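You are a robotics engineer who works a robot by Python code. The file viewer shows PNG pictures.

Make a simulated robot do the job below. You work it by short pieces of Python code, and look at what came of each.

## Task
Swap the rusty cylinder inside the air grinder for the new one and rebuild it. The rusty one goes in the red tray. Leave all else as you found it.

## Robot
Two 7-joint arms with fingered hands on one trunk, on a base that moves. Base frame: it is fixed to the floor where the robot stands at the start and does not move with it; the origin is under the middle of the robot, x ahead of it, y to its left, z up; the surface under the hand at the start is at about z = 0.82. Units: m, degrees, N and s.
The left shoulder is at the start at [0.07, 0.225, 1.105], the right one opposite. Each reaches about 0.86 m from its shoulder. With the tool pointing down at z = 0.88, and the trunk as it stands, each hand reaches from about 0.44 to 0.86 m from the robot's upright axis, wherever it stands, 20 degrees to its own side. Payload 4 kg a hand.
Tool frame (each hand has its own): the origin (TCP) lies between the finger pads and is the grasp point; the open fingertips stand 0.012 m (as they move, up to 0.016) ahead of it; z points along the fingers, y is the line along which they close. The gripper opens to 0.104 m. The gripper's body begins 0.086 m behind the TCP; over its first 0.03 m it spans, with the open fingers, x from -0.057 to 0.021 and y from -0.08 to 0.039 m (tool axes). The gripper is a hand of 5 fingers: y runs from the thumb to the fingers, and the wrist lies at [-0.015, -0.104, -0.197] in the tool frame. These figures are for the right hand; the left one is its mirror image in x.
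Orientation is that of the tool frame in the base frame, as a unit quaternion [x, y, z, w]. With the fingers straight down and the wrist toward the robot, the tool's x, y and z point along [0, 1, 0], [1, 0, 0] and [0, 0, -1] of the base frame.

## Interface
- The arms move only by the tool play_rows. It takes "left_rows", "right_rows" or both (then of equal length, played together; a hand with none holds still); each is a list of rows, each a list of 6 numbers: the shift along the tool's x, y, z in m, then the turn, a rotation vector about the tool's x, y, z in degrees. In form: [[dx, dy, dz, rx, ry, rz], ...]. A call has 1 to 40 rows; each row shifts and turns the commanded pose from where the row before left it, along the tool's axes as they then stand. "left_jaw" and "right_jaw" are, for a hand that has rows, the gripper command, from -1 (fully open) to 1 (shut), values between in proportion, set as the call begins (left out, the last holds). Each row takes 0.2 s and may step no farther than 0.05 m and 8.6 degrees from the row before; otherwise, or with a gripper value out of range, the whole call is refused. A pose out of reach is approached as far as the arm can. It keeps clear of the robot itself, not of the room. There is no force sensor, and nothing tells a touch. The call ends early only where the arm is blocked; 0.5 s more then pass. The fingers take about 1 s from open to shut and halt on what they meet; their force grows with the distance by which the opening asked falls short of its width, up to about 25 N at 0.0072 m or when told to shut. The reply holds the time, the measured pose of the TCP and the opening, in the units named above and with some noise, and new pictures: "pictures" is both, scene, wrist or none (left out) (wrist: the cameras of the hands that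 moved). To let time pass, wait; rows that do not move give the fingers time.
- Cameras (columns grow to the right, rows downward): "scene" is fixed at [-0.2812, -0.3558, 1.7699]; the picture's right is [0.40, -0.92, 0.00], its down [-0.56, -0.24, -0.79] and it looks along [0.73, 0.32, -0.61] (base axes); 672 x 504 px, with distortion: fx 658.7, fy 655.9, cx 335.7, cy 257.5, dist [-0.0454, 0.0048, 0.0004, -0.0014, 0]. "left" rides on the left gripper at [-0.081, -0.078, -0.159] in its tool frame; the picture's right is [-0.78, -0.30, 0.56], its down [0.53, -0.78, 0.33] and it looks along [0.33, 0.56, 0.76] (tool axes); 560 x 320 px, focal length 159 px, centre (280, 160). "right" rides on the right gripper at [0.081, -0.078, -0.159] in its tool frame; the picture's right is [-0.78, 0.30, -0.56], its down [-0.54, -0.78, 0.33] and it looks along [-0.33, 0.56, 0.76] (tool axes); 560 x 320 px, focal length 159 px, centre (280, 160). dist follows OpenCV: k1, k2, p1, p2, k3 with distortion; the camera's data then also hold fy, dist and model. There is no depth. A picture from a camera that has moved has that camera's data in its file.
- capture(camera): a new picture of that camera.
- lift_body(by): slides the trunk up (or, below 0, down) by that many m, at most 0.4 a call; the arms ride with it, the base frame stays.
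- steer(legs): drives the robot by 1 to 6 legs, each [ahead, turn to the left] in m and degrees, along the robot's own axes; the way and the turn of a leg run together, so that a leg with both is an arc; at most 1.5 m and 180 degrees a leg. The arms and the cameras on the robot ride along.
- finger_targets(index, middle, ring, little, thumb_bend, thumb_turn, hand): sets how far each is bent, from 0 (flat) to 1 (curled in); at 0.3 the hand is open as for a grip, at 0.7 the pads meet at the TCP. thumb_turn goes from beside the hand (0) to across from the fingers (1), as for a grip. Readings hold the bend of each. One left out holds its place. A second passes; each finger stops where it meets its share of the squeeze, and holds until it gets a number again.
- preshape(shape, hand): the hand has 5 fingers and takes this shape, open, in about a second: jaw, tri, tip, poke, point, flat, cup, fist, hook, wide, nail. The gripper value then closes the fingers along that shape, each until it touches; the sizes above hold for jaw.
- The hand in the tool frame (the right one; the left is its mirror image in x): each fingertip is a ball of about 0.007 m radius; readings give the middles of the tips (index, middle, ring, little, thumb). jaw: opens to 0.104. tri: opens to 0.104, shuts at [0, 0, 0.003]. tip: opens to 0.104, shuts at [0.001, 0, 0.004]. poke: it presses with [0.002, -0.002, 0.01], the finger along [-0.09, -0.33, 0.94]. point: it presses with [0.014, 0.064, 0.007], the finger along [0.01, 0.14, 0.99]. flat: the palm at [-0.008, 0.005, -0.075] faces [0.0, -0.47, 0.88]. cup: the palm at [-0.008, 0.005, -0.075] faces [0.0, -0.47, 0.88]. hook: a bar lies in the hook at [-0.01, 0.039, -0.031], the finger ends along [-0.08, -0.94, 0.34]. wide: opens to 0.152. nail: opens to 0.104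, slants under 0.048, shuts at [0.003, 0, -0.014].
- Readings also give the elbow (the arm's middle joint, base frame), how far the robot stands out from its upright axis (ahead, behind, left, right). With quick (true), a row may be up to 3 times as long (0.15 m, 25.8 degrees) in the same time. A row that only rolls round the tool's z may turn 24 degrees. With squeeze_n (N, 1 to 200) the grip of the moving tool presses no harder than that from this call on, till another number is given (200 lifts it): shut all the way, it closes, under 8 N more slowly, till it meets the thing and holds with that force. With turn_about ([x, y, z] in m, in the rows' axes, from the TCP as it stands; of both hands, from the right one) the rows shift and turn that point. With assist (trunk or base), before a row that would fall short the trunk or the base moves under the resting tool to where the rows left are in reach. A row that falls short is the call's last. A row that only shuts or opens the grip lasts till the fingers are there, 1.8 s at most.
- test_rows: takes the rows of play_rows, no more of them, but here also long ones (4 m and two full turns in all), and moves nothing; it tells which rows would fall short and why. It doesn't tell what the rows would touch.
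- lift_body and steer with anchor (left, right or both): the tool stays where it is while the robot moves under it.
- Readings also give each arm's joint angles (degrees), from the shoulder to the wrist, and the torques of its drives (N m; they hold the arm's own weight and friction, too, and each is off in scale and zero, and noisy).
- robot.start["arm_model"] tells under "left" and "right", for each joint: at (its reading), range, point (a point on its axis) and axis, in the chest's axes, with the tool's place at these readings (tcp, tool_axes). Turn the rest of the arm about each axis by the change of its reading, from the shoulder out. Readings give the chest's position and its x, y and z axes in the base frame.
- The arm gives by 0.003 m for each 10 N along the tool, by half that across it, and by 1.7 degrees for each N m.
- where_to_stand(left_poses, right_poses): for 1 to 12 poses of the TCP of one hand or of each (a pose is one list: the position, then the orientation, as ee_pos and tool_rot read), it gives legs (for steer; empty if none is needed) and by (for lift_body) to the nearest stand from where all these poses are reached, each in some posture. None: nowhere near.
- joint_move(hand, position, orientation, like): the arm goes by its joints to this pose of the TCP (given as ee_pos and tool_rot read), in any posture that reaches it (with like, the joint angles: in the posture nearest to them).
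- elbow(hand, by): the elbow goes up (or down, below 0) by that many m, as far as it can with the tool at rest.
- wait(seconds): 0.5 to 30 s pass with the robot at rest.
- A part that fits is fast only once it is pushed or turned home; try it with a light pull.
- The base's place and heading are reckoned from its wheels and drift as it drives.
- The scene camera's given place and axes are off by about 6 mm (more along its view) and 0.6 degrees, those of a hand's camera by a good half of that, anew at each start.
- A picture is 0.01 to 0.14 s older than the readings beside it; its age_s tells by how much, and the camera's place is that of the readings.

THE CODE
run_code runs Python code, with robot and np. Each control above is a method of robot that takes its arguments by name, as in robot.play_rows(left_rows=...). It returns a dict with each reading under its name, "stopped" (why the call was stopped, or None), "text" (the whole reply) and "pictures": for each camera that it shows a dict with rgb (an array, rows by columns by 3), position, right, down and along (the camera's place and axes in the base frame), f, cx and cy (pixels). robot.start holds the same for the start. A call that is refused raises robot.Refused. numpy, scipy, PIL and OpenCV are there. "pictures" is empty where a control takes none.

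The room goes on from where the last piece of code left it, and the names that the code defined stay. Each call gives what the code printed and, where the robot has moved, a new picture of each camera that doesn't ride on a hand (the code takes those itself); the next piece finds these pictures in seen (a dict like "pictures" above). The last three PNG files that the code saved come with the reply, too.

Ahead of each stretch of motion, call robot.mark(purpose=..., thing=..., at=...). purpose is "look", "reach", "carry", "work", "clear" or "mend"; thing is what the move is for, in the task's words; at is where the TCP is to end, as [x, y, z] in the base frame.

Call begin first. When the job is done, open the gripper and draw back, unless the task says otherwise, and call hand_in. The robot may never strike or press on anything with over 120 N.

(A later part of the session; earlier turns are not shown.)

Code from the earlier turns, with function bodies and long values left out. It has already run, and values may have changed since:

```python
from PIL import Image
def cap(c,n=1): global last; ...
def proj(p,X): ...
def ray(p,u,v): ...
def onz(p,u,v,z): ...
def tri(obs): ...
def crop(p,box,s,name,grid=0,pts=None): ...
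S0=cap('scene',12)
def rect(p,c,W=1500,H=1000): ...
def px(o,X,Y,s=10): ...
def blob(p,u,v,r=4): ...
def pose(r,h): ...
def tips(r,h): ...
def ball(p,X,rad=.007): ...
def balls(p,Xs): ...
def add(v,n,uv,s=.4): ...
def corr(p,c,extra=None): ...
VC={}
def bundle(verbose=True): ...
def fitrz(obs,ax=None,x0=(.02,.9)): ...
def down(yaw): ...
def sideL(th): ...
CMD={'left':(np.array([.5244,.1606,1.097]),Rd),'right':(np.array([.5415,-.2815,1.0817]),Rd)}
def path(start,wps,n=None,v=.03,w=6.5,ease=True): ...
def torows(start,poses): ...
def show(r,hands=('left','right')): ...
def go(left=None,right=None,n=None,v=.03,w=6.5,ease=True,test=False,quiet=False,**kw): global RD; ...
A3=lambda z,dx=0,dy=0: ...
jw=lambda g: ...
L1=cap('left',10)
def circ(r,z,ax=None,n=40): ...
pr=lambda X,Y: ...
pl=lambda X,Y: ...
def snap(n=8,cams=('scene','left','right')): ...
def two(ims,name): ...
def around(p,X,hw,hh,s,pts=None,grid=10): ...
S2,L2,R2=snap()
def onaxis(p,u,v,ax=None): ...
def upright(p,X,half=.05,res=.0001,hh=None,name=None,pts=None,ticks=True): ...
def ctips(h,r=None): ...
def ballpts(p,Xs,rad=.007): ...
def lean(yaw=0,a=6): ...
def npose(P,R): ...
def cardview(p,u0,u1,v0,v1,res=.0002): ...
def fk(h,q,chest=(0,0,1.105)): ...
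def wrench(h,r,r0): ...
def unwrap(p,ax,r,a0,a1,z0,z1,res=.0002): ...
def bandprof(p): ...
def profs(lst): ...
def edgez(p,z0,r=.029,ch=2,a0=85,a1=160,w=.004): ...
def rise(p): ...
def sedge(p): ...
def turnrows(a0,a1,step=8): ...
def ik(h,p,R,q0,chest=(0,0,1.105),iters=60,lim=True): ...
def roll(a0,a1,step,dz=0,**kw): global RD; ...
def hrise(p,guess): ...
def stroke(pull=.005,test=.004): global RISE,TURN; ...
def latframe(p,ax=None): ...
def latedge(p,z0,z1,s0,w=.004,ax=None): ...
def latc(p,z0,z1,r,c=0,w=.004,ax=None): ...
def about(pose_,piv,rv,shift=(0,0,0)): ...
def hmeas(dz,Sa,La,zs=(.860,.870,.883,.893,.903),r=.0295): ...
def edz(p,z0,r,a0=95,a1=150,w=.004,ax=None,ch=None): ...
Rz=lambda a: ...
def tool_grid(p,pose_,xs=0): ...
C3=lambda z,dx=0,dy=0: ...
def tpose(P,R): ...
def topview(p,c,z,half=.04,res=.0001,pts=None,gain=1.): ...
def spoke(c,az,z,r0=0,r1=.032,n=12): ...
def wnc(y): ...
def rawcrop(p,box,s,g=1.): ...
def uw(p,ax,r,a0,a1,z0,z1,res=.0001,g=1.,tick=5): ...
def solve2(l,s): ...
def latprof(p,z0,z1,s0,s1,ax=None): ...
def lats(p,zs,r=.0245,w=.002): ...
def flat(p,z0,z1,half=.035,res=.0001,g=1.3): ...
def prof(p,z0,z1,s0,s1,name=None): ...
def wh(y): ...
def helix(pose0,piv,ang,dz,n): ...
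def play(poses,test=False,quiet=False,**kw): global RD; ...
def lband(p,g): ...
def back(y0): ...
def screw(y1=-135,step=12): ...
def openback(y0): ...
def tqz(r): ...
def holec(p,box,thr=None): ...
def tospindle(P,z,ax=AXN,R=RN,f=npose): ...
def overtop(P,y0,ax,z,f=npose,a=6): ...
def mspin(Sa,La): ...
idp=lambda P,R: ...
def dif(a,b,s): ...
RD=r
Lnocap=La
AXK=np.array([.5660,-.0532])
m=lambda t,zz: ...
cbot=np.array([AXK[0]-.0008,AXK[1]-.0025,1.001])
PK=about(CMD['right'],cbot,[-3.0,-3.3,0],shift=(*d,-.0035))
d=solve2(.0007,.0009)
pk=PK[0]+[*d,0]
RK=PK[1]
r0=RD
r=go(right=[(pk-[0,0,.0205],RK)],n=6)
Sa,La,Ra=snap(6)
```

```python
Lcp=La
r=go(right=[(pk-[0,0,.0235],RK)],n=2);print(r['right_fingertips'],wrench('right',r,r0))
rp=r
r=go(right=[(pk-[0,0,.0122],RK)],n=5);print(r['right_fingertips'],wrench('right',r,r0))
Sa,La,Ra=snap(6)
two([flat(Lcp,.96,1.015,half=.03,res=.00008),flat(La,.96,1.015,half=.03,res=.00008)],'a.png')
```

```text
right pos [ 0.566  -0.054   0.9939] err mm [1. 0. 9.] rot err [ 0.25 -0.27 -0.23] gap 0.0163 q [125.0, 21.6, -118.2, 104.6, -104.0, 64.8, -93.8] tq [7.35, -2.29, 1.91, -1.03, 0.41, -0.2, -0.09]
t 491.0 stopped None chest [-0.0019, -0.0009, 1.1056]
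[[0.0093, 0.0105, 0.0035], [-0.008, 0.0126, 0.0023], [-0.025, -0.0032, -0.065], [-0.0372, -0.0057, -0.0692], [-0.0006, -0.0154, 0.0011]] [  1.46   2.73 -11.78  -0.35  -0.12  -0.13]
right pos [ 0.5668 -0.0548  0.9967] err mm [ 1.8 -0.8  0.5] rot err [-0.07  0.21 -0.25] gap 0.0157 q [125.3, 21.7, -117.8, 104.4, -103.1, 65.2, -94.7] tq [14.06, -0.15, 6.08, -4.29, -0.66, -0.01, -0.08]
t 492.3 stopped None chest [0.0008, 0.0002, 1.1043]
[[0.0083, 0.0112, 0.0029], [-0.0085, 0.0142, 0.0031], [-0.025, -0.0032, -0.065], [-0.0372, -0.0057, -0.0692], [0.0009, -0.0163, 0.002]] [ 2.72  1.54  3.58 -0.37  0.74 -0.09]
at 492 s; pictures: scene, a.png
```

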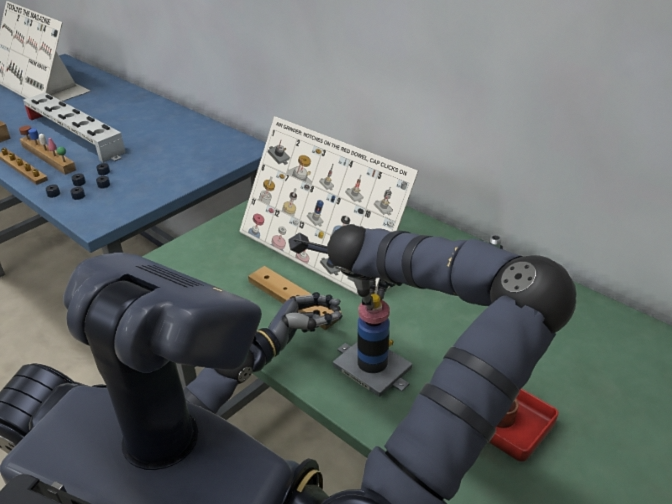

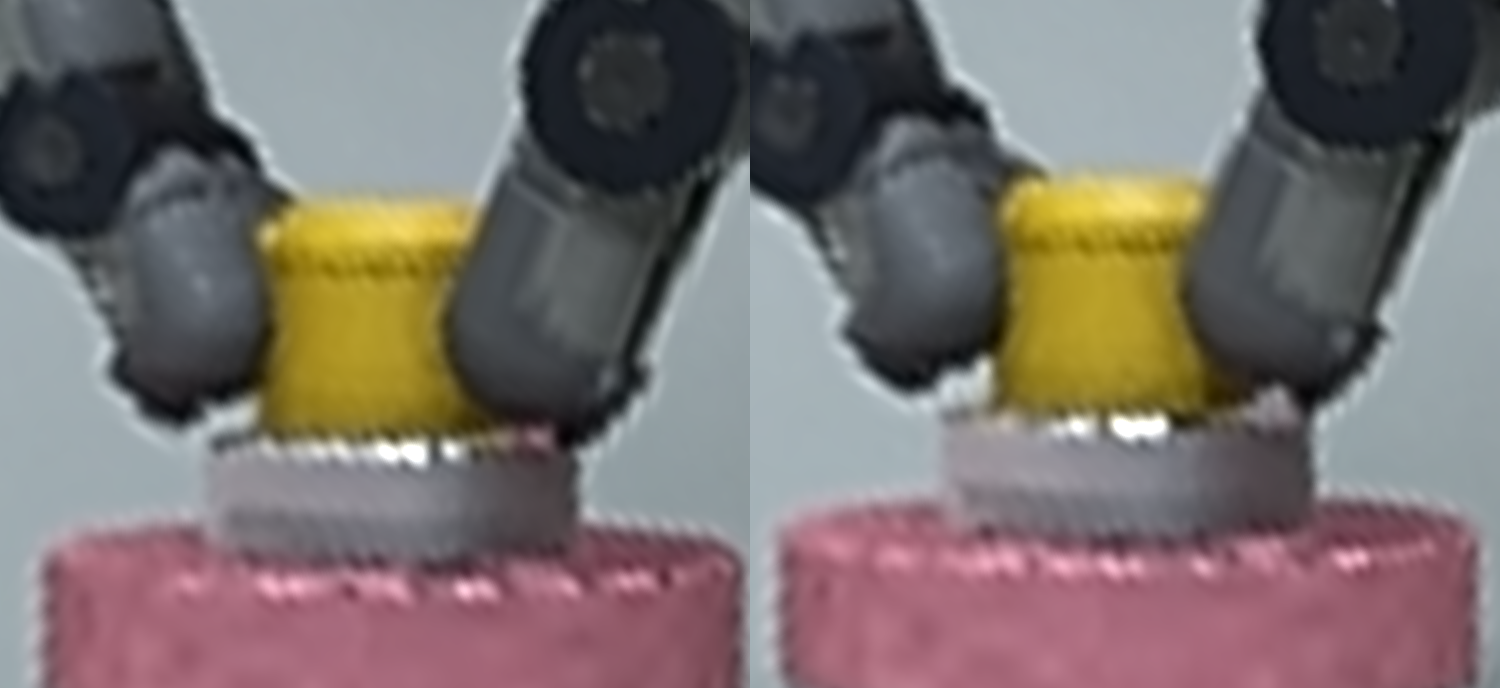

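```python
r=go(right=[(pk-[0,0,.0105],RK)],n=2);print(r['right_fingertips'],wrench('right',r,r0))
Lcq,=snap(6,['left'])
def fixL(p):
    q=dict(Lnocap);q['rgbf']=p['rgbf'];return q
two([flat(fixL(p),.93,1.015,half=.032,res=.00012) for p in (Lnocap,Lcp,Lcq)],'a.png')
```

```text
right pos [ 0.5678 -0.054   0.9971] err mm [ 2.8  0.  -0.8] rot err [ 0.09  0.21 -0.25] gap 0.0155 q [125.4, 21.8, -117.7, 104.4, -103.0, 65.3, -94.8] tq [15.13, 0.15, 6.55, -4.17, -0.87, -0.08, -0.01]
t 493.1 stopped None chest [0.0012, 0.0002, 1.1044]
[[0.009, 0.0111, 0.0032], [-0.0085, 0.0142, 0.0031], [-0.025, -0.0032, -0.065], [-0.0372, -0.0057, -0.0692], [0.0009, -0.0163, 0.002]] [ 0.56  0.23  4.89 -0.06  0.2   0.03]
at 493 s; pictures: scene, a.png
```

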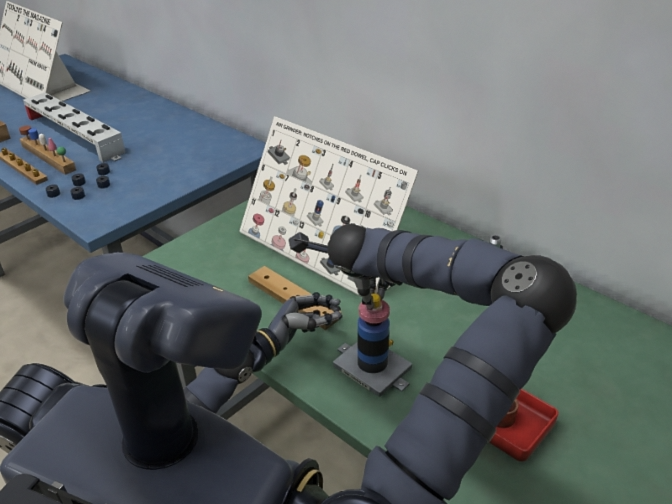

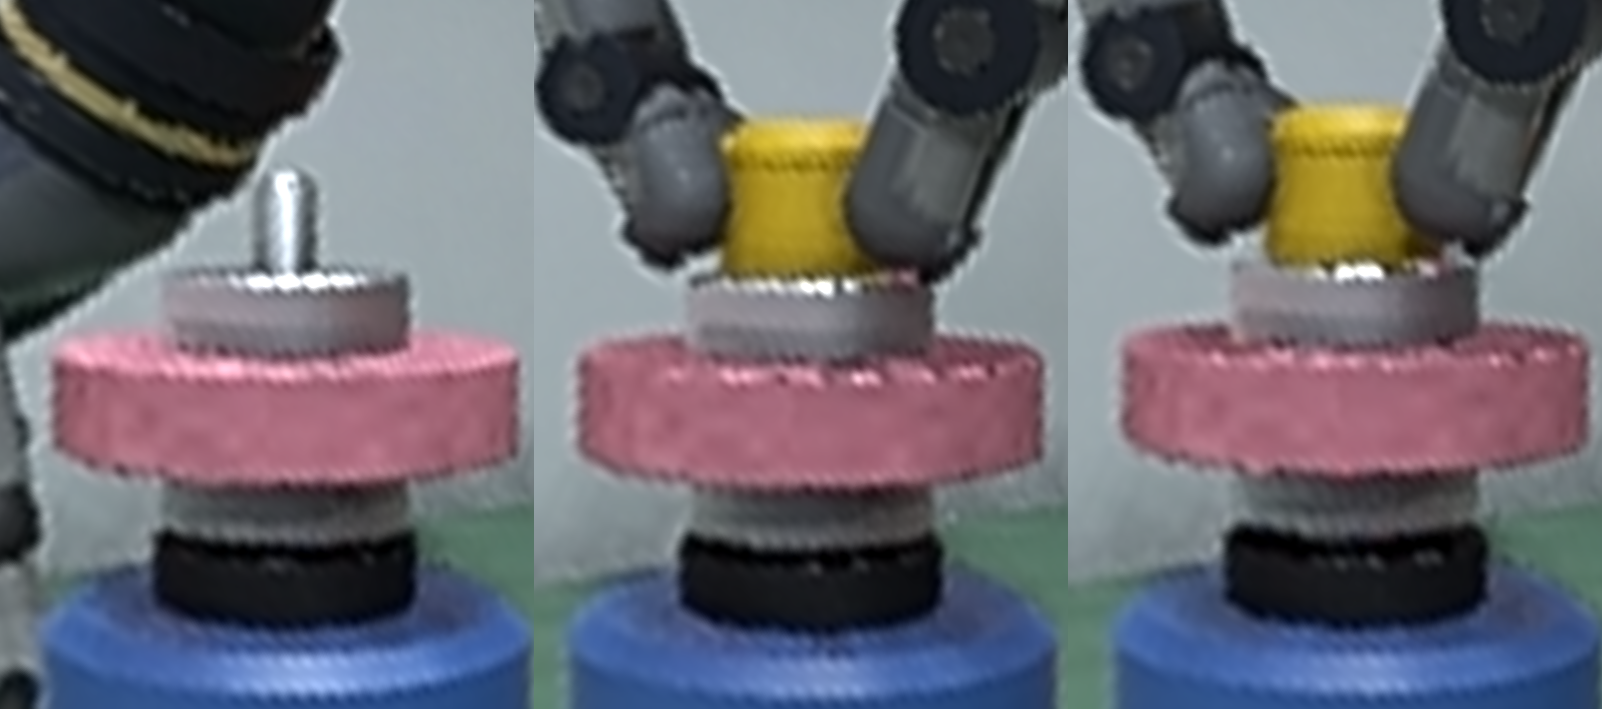

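```python
robot.mark(purpose="clear",thing="cap",at=[.52,-.24,1.08])
r=go(right=[(pk-[0,0,.0155],RK)],n=2,quiet=True)
r=go(right=[(pk-[0,0,.0155],RK)],n=1,right_jaw=jw(.045),quiet=True)
Wr=[(pk+[0,0,.02],RK),(pk+[-.005,-.05,.05],down(0)),([.53,-.25,1.08],down(0))]
go(right=Wr,test=True)
r=go(right=Wr,n=12,right_jaw=-1)
Sa,La,Ra=snap(8)
two([flat(La,.83,1.02,half=.045,res=.0002),flat(L1,.83,1.02,half=.045,res=.0002),flat(Sa,.83,1.02,half=.045,res=.0002),flat(S0,.83,1.02,half=.045,res=.0002)],'a.png')
print('housing rise mm',hrise(Sa,0.)*1e3)
a=Sa['rgbf'];b=VC['S0']['rgbf']
two([Image.fromarray(np.clip(x,0,255).astype(np.uint8)).crop((220,100,620,480)).resize((800,760),Image.BICUBIC) for x in (b,a)],'b.png')
```

```text
11 every row is in reach
right fingertips at the last pose, as now bent (base frame): [[0.56, -0.241, 1.078], [0.56, -0.259, 1.078], [0.524, -0.275, 1.139], [0.522, -0.287, 1.145], [0.501, -0.25, 1.079]]
right pos [ 0.5307 -0.2512  1.0807] err mm [ 0.7 -1.2  0.7] rot err [ 0.   -0.16 -0.16] gap 0.0993 q [137.6, 55.6, -117.4, 110.5, -91.1, 70.6, -126.2] tq [10.03, -5.24, 5.68, -2.98, -0.33, -0.42, -0.03]
t 498.5 stopped None chest [0.0003, 0.0001, 1.1043]
housing rise mm -0.0245539024666952
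at 498 s; pictures: scene, a.png, b.png
```

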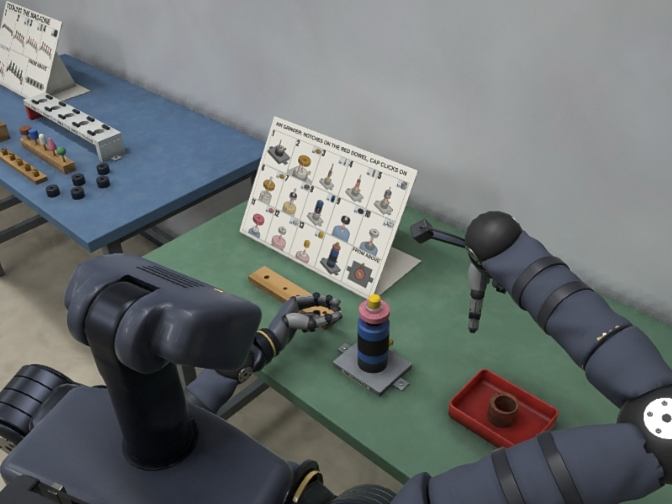

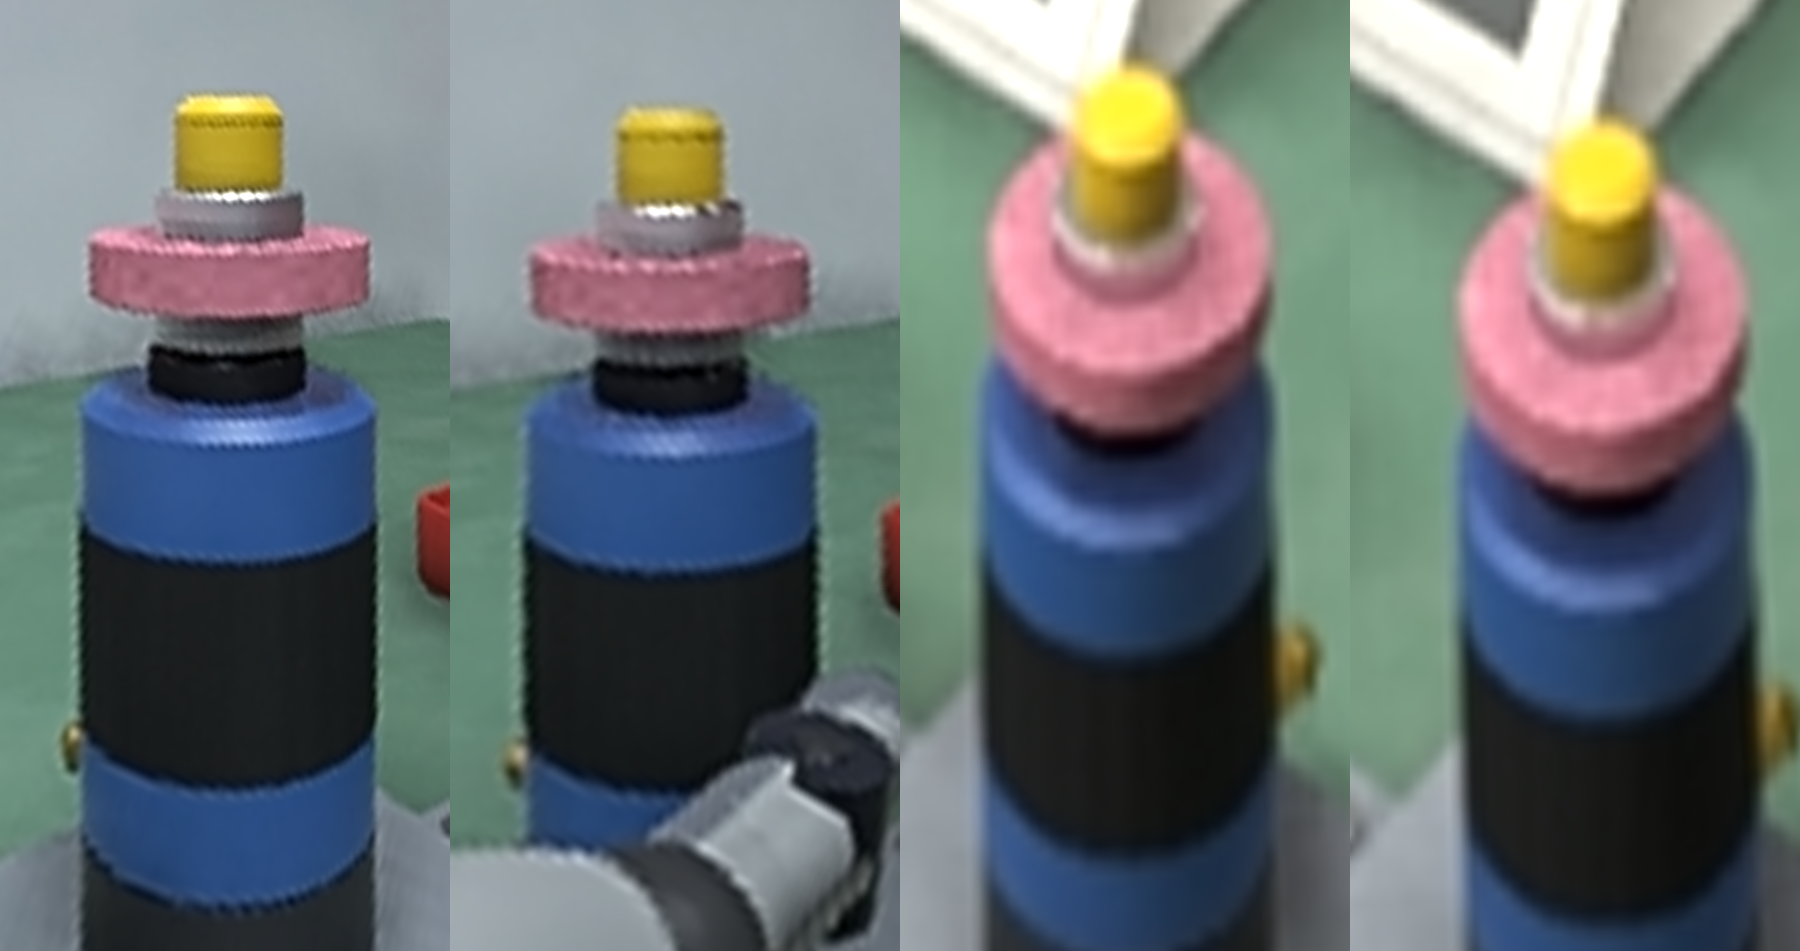

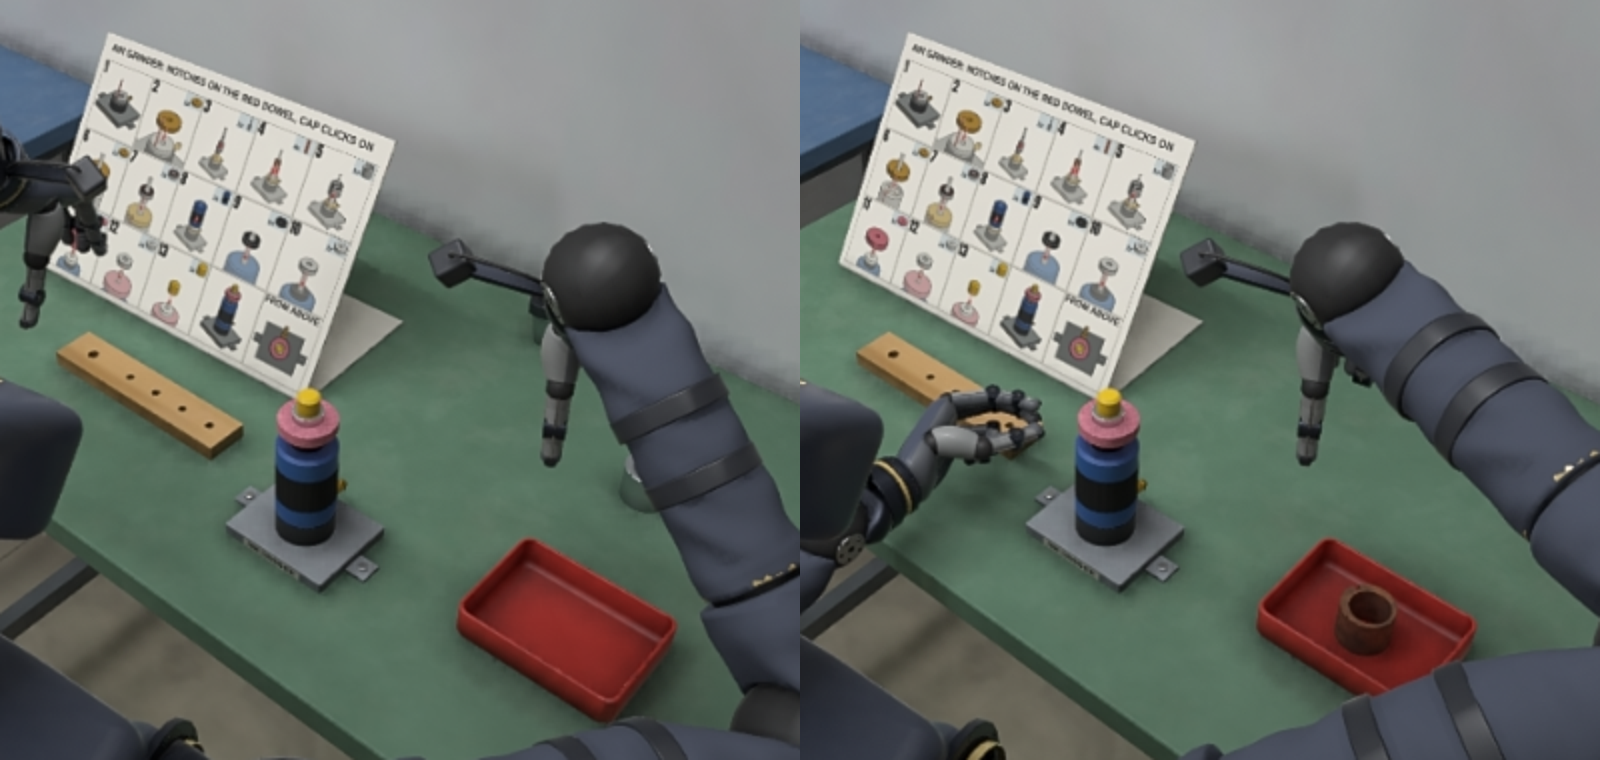

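```python
pL,RL=CMD['left']
Wl=[(pL+[-.02,.035,.02],RL),([.53,.15,.99],RL)]
go(left=Wl,test=True)
robot.mark(purpose="clear",thing="air grinder",at=[.53,.15,.99])
r=go(left=Wl,n=8,left_jaw=-1)
Sa,Ra=snap(8,['scene','right'])
q=dict(VC['S0']);q['rgbf']=Sa['rgbf']
two([flat(VC['S0'],.82,1.03,half=.045,res=.00022),flat(q,.82,1.03,half=.045,res=.00022)],'a.png')
def ycen(p):
    a=p['rgbf'][285:315,360:390];w=np.clip((a[...,0]+a[...,1])/2-a[...,2]-90,0,None);yy,xx=np.mgrid[285:315,360:390]
    return round((w*xx).sum()/w.sum(),2),round((w*yy).sum()/w.sum(),2)
print('cap px at start, now',ycen(VC['S0']),ycen(Sa))
Image.fromarray(Ra['rgb']).resize((1120,640),Image.BICUBIC).save('r.png')
```

```text
7 every row is in reach
left fingertips at the last pose, as now bent (base frame): [[0.543, 0.153, 1.0], [0.543, 0.153, 0.982], [0.496, 0.194, 0.966], [0.492, 0.2, 0.955], [0.519, 0.14, 0.991]]
left pos [0.5302 0.1501 0.992 ] err mm [0.2 0.1 2. ] rot err [ 0.28 -0.16 -0.09] gap 0.0951 q [2.1, 28.9, -6.0, 130.9, 27.5, -34.5, 96.6] tq [8.31, 4.53, 4.74, 5.95, -0.04, 1.15, -0.04]
t 500.5 stopped None chest [0.0003, 0.0004, 1.1046]
cap px at start, now (np.float64(373.73), np.float64(298.22)) (np.float64(373.69), np.float64(298.36))
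at 508 s; pictures: scene, a.png, r.png
```

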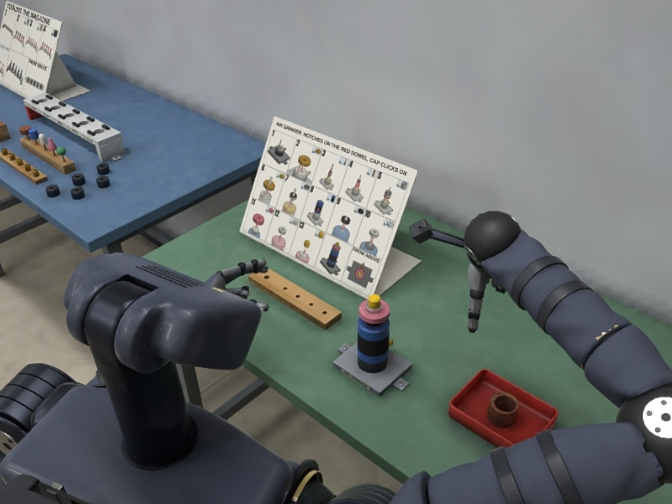

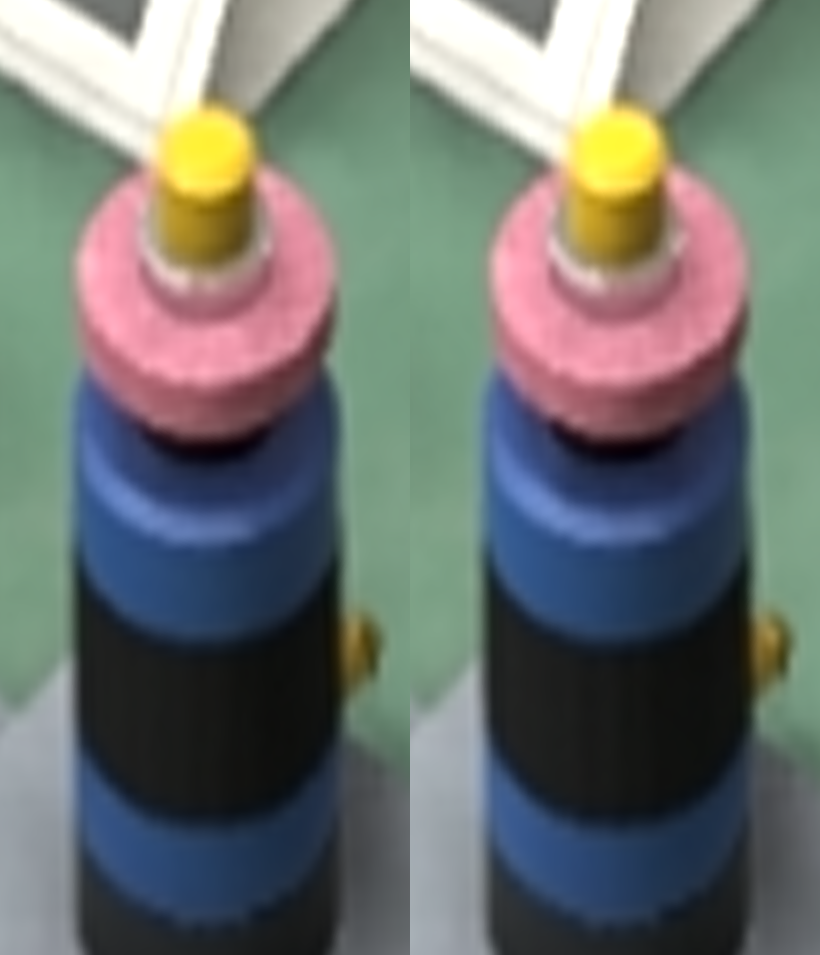

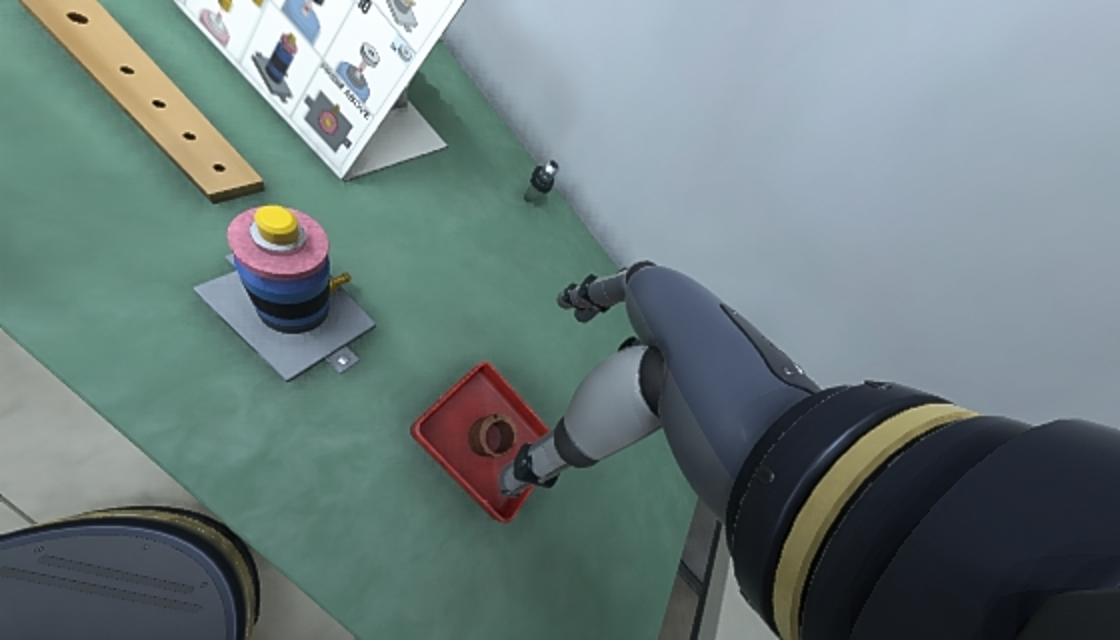

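Request:
hand_in()

```text
Handed in.
```

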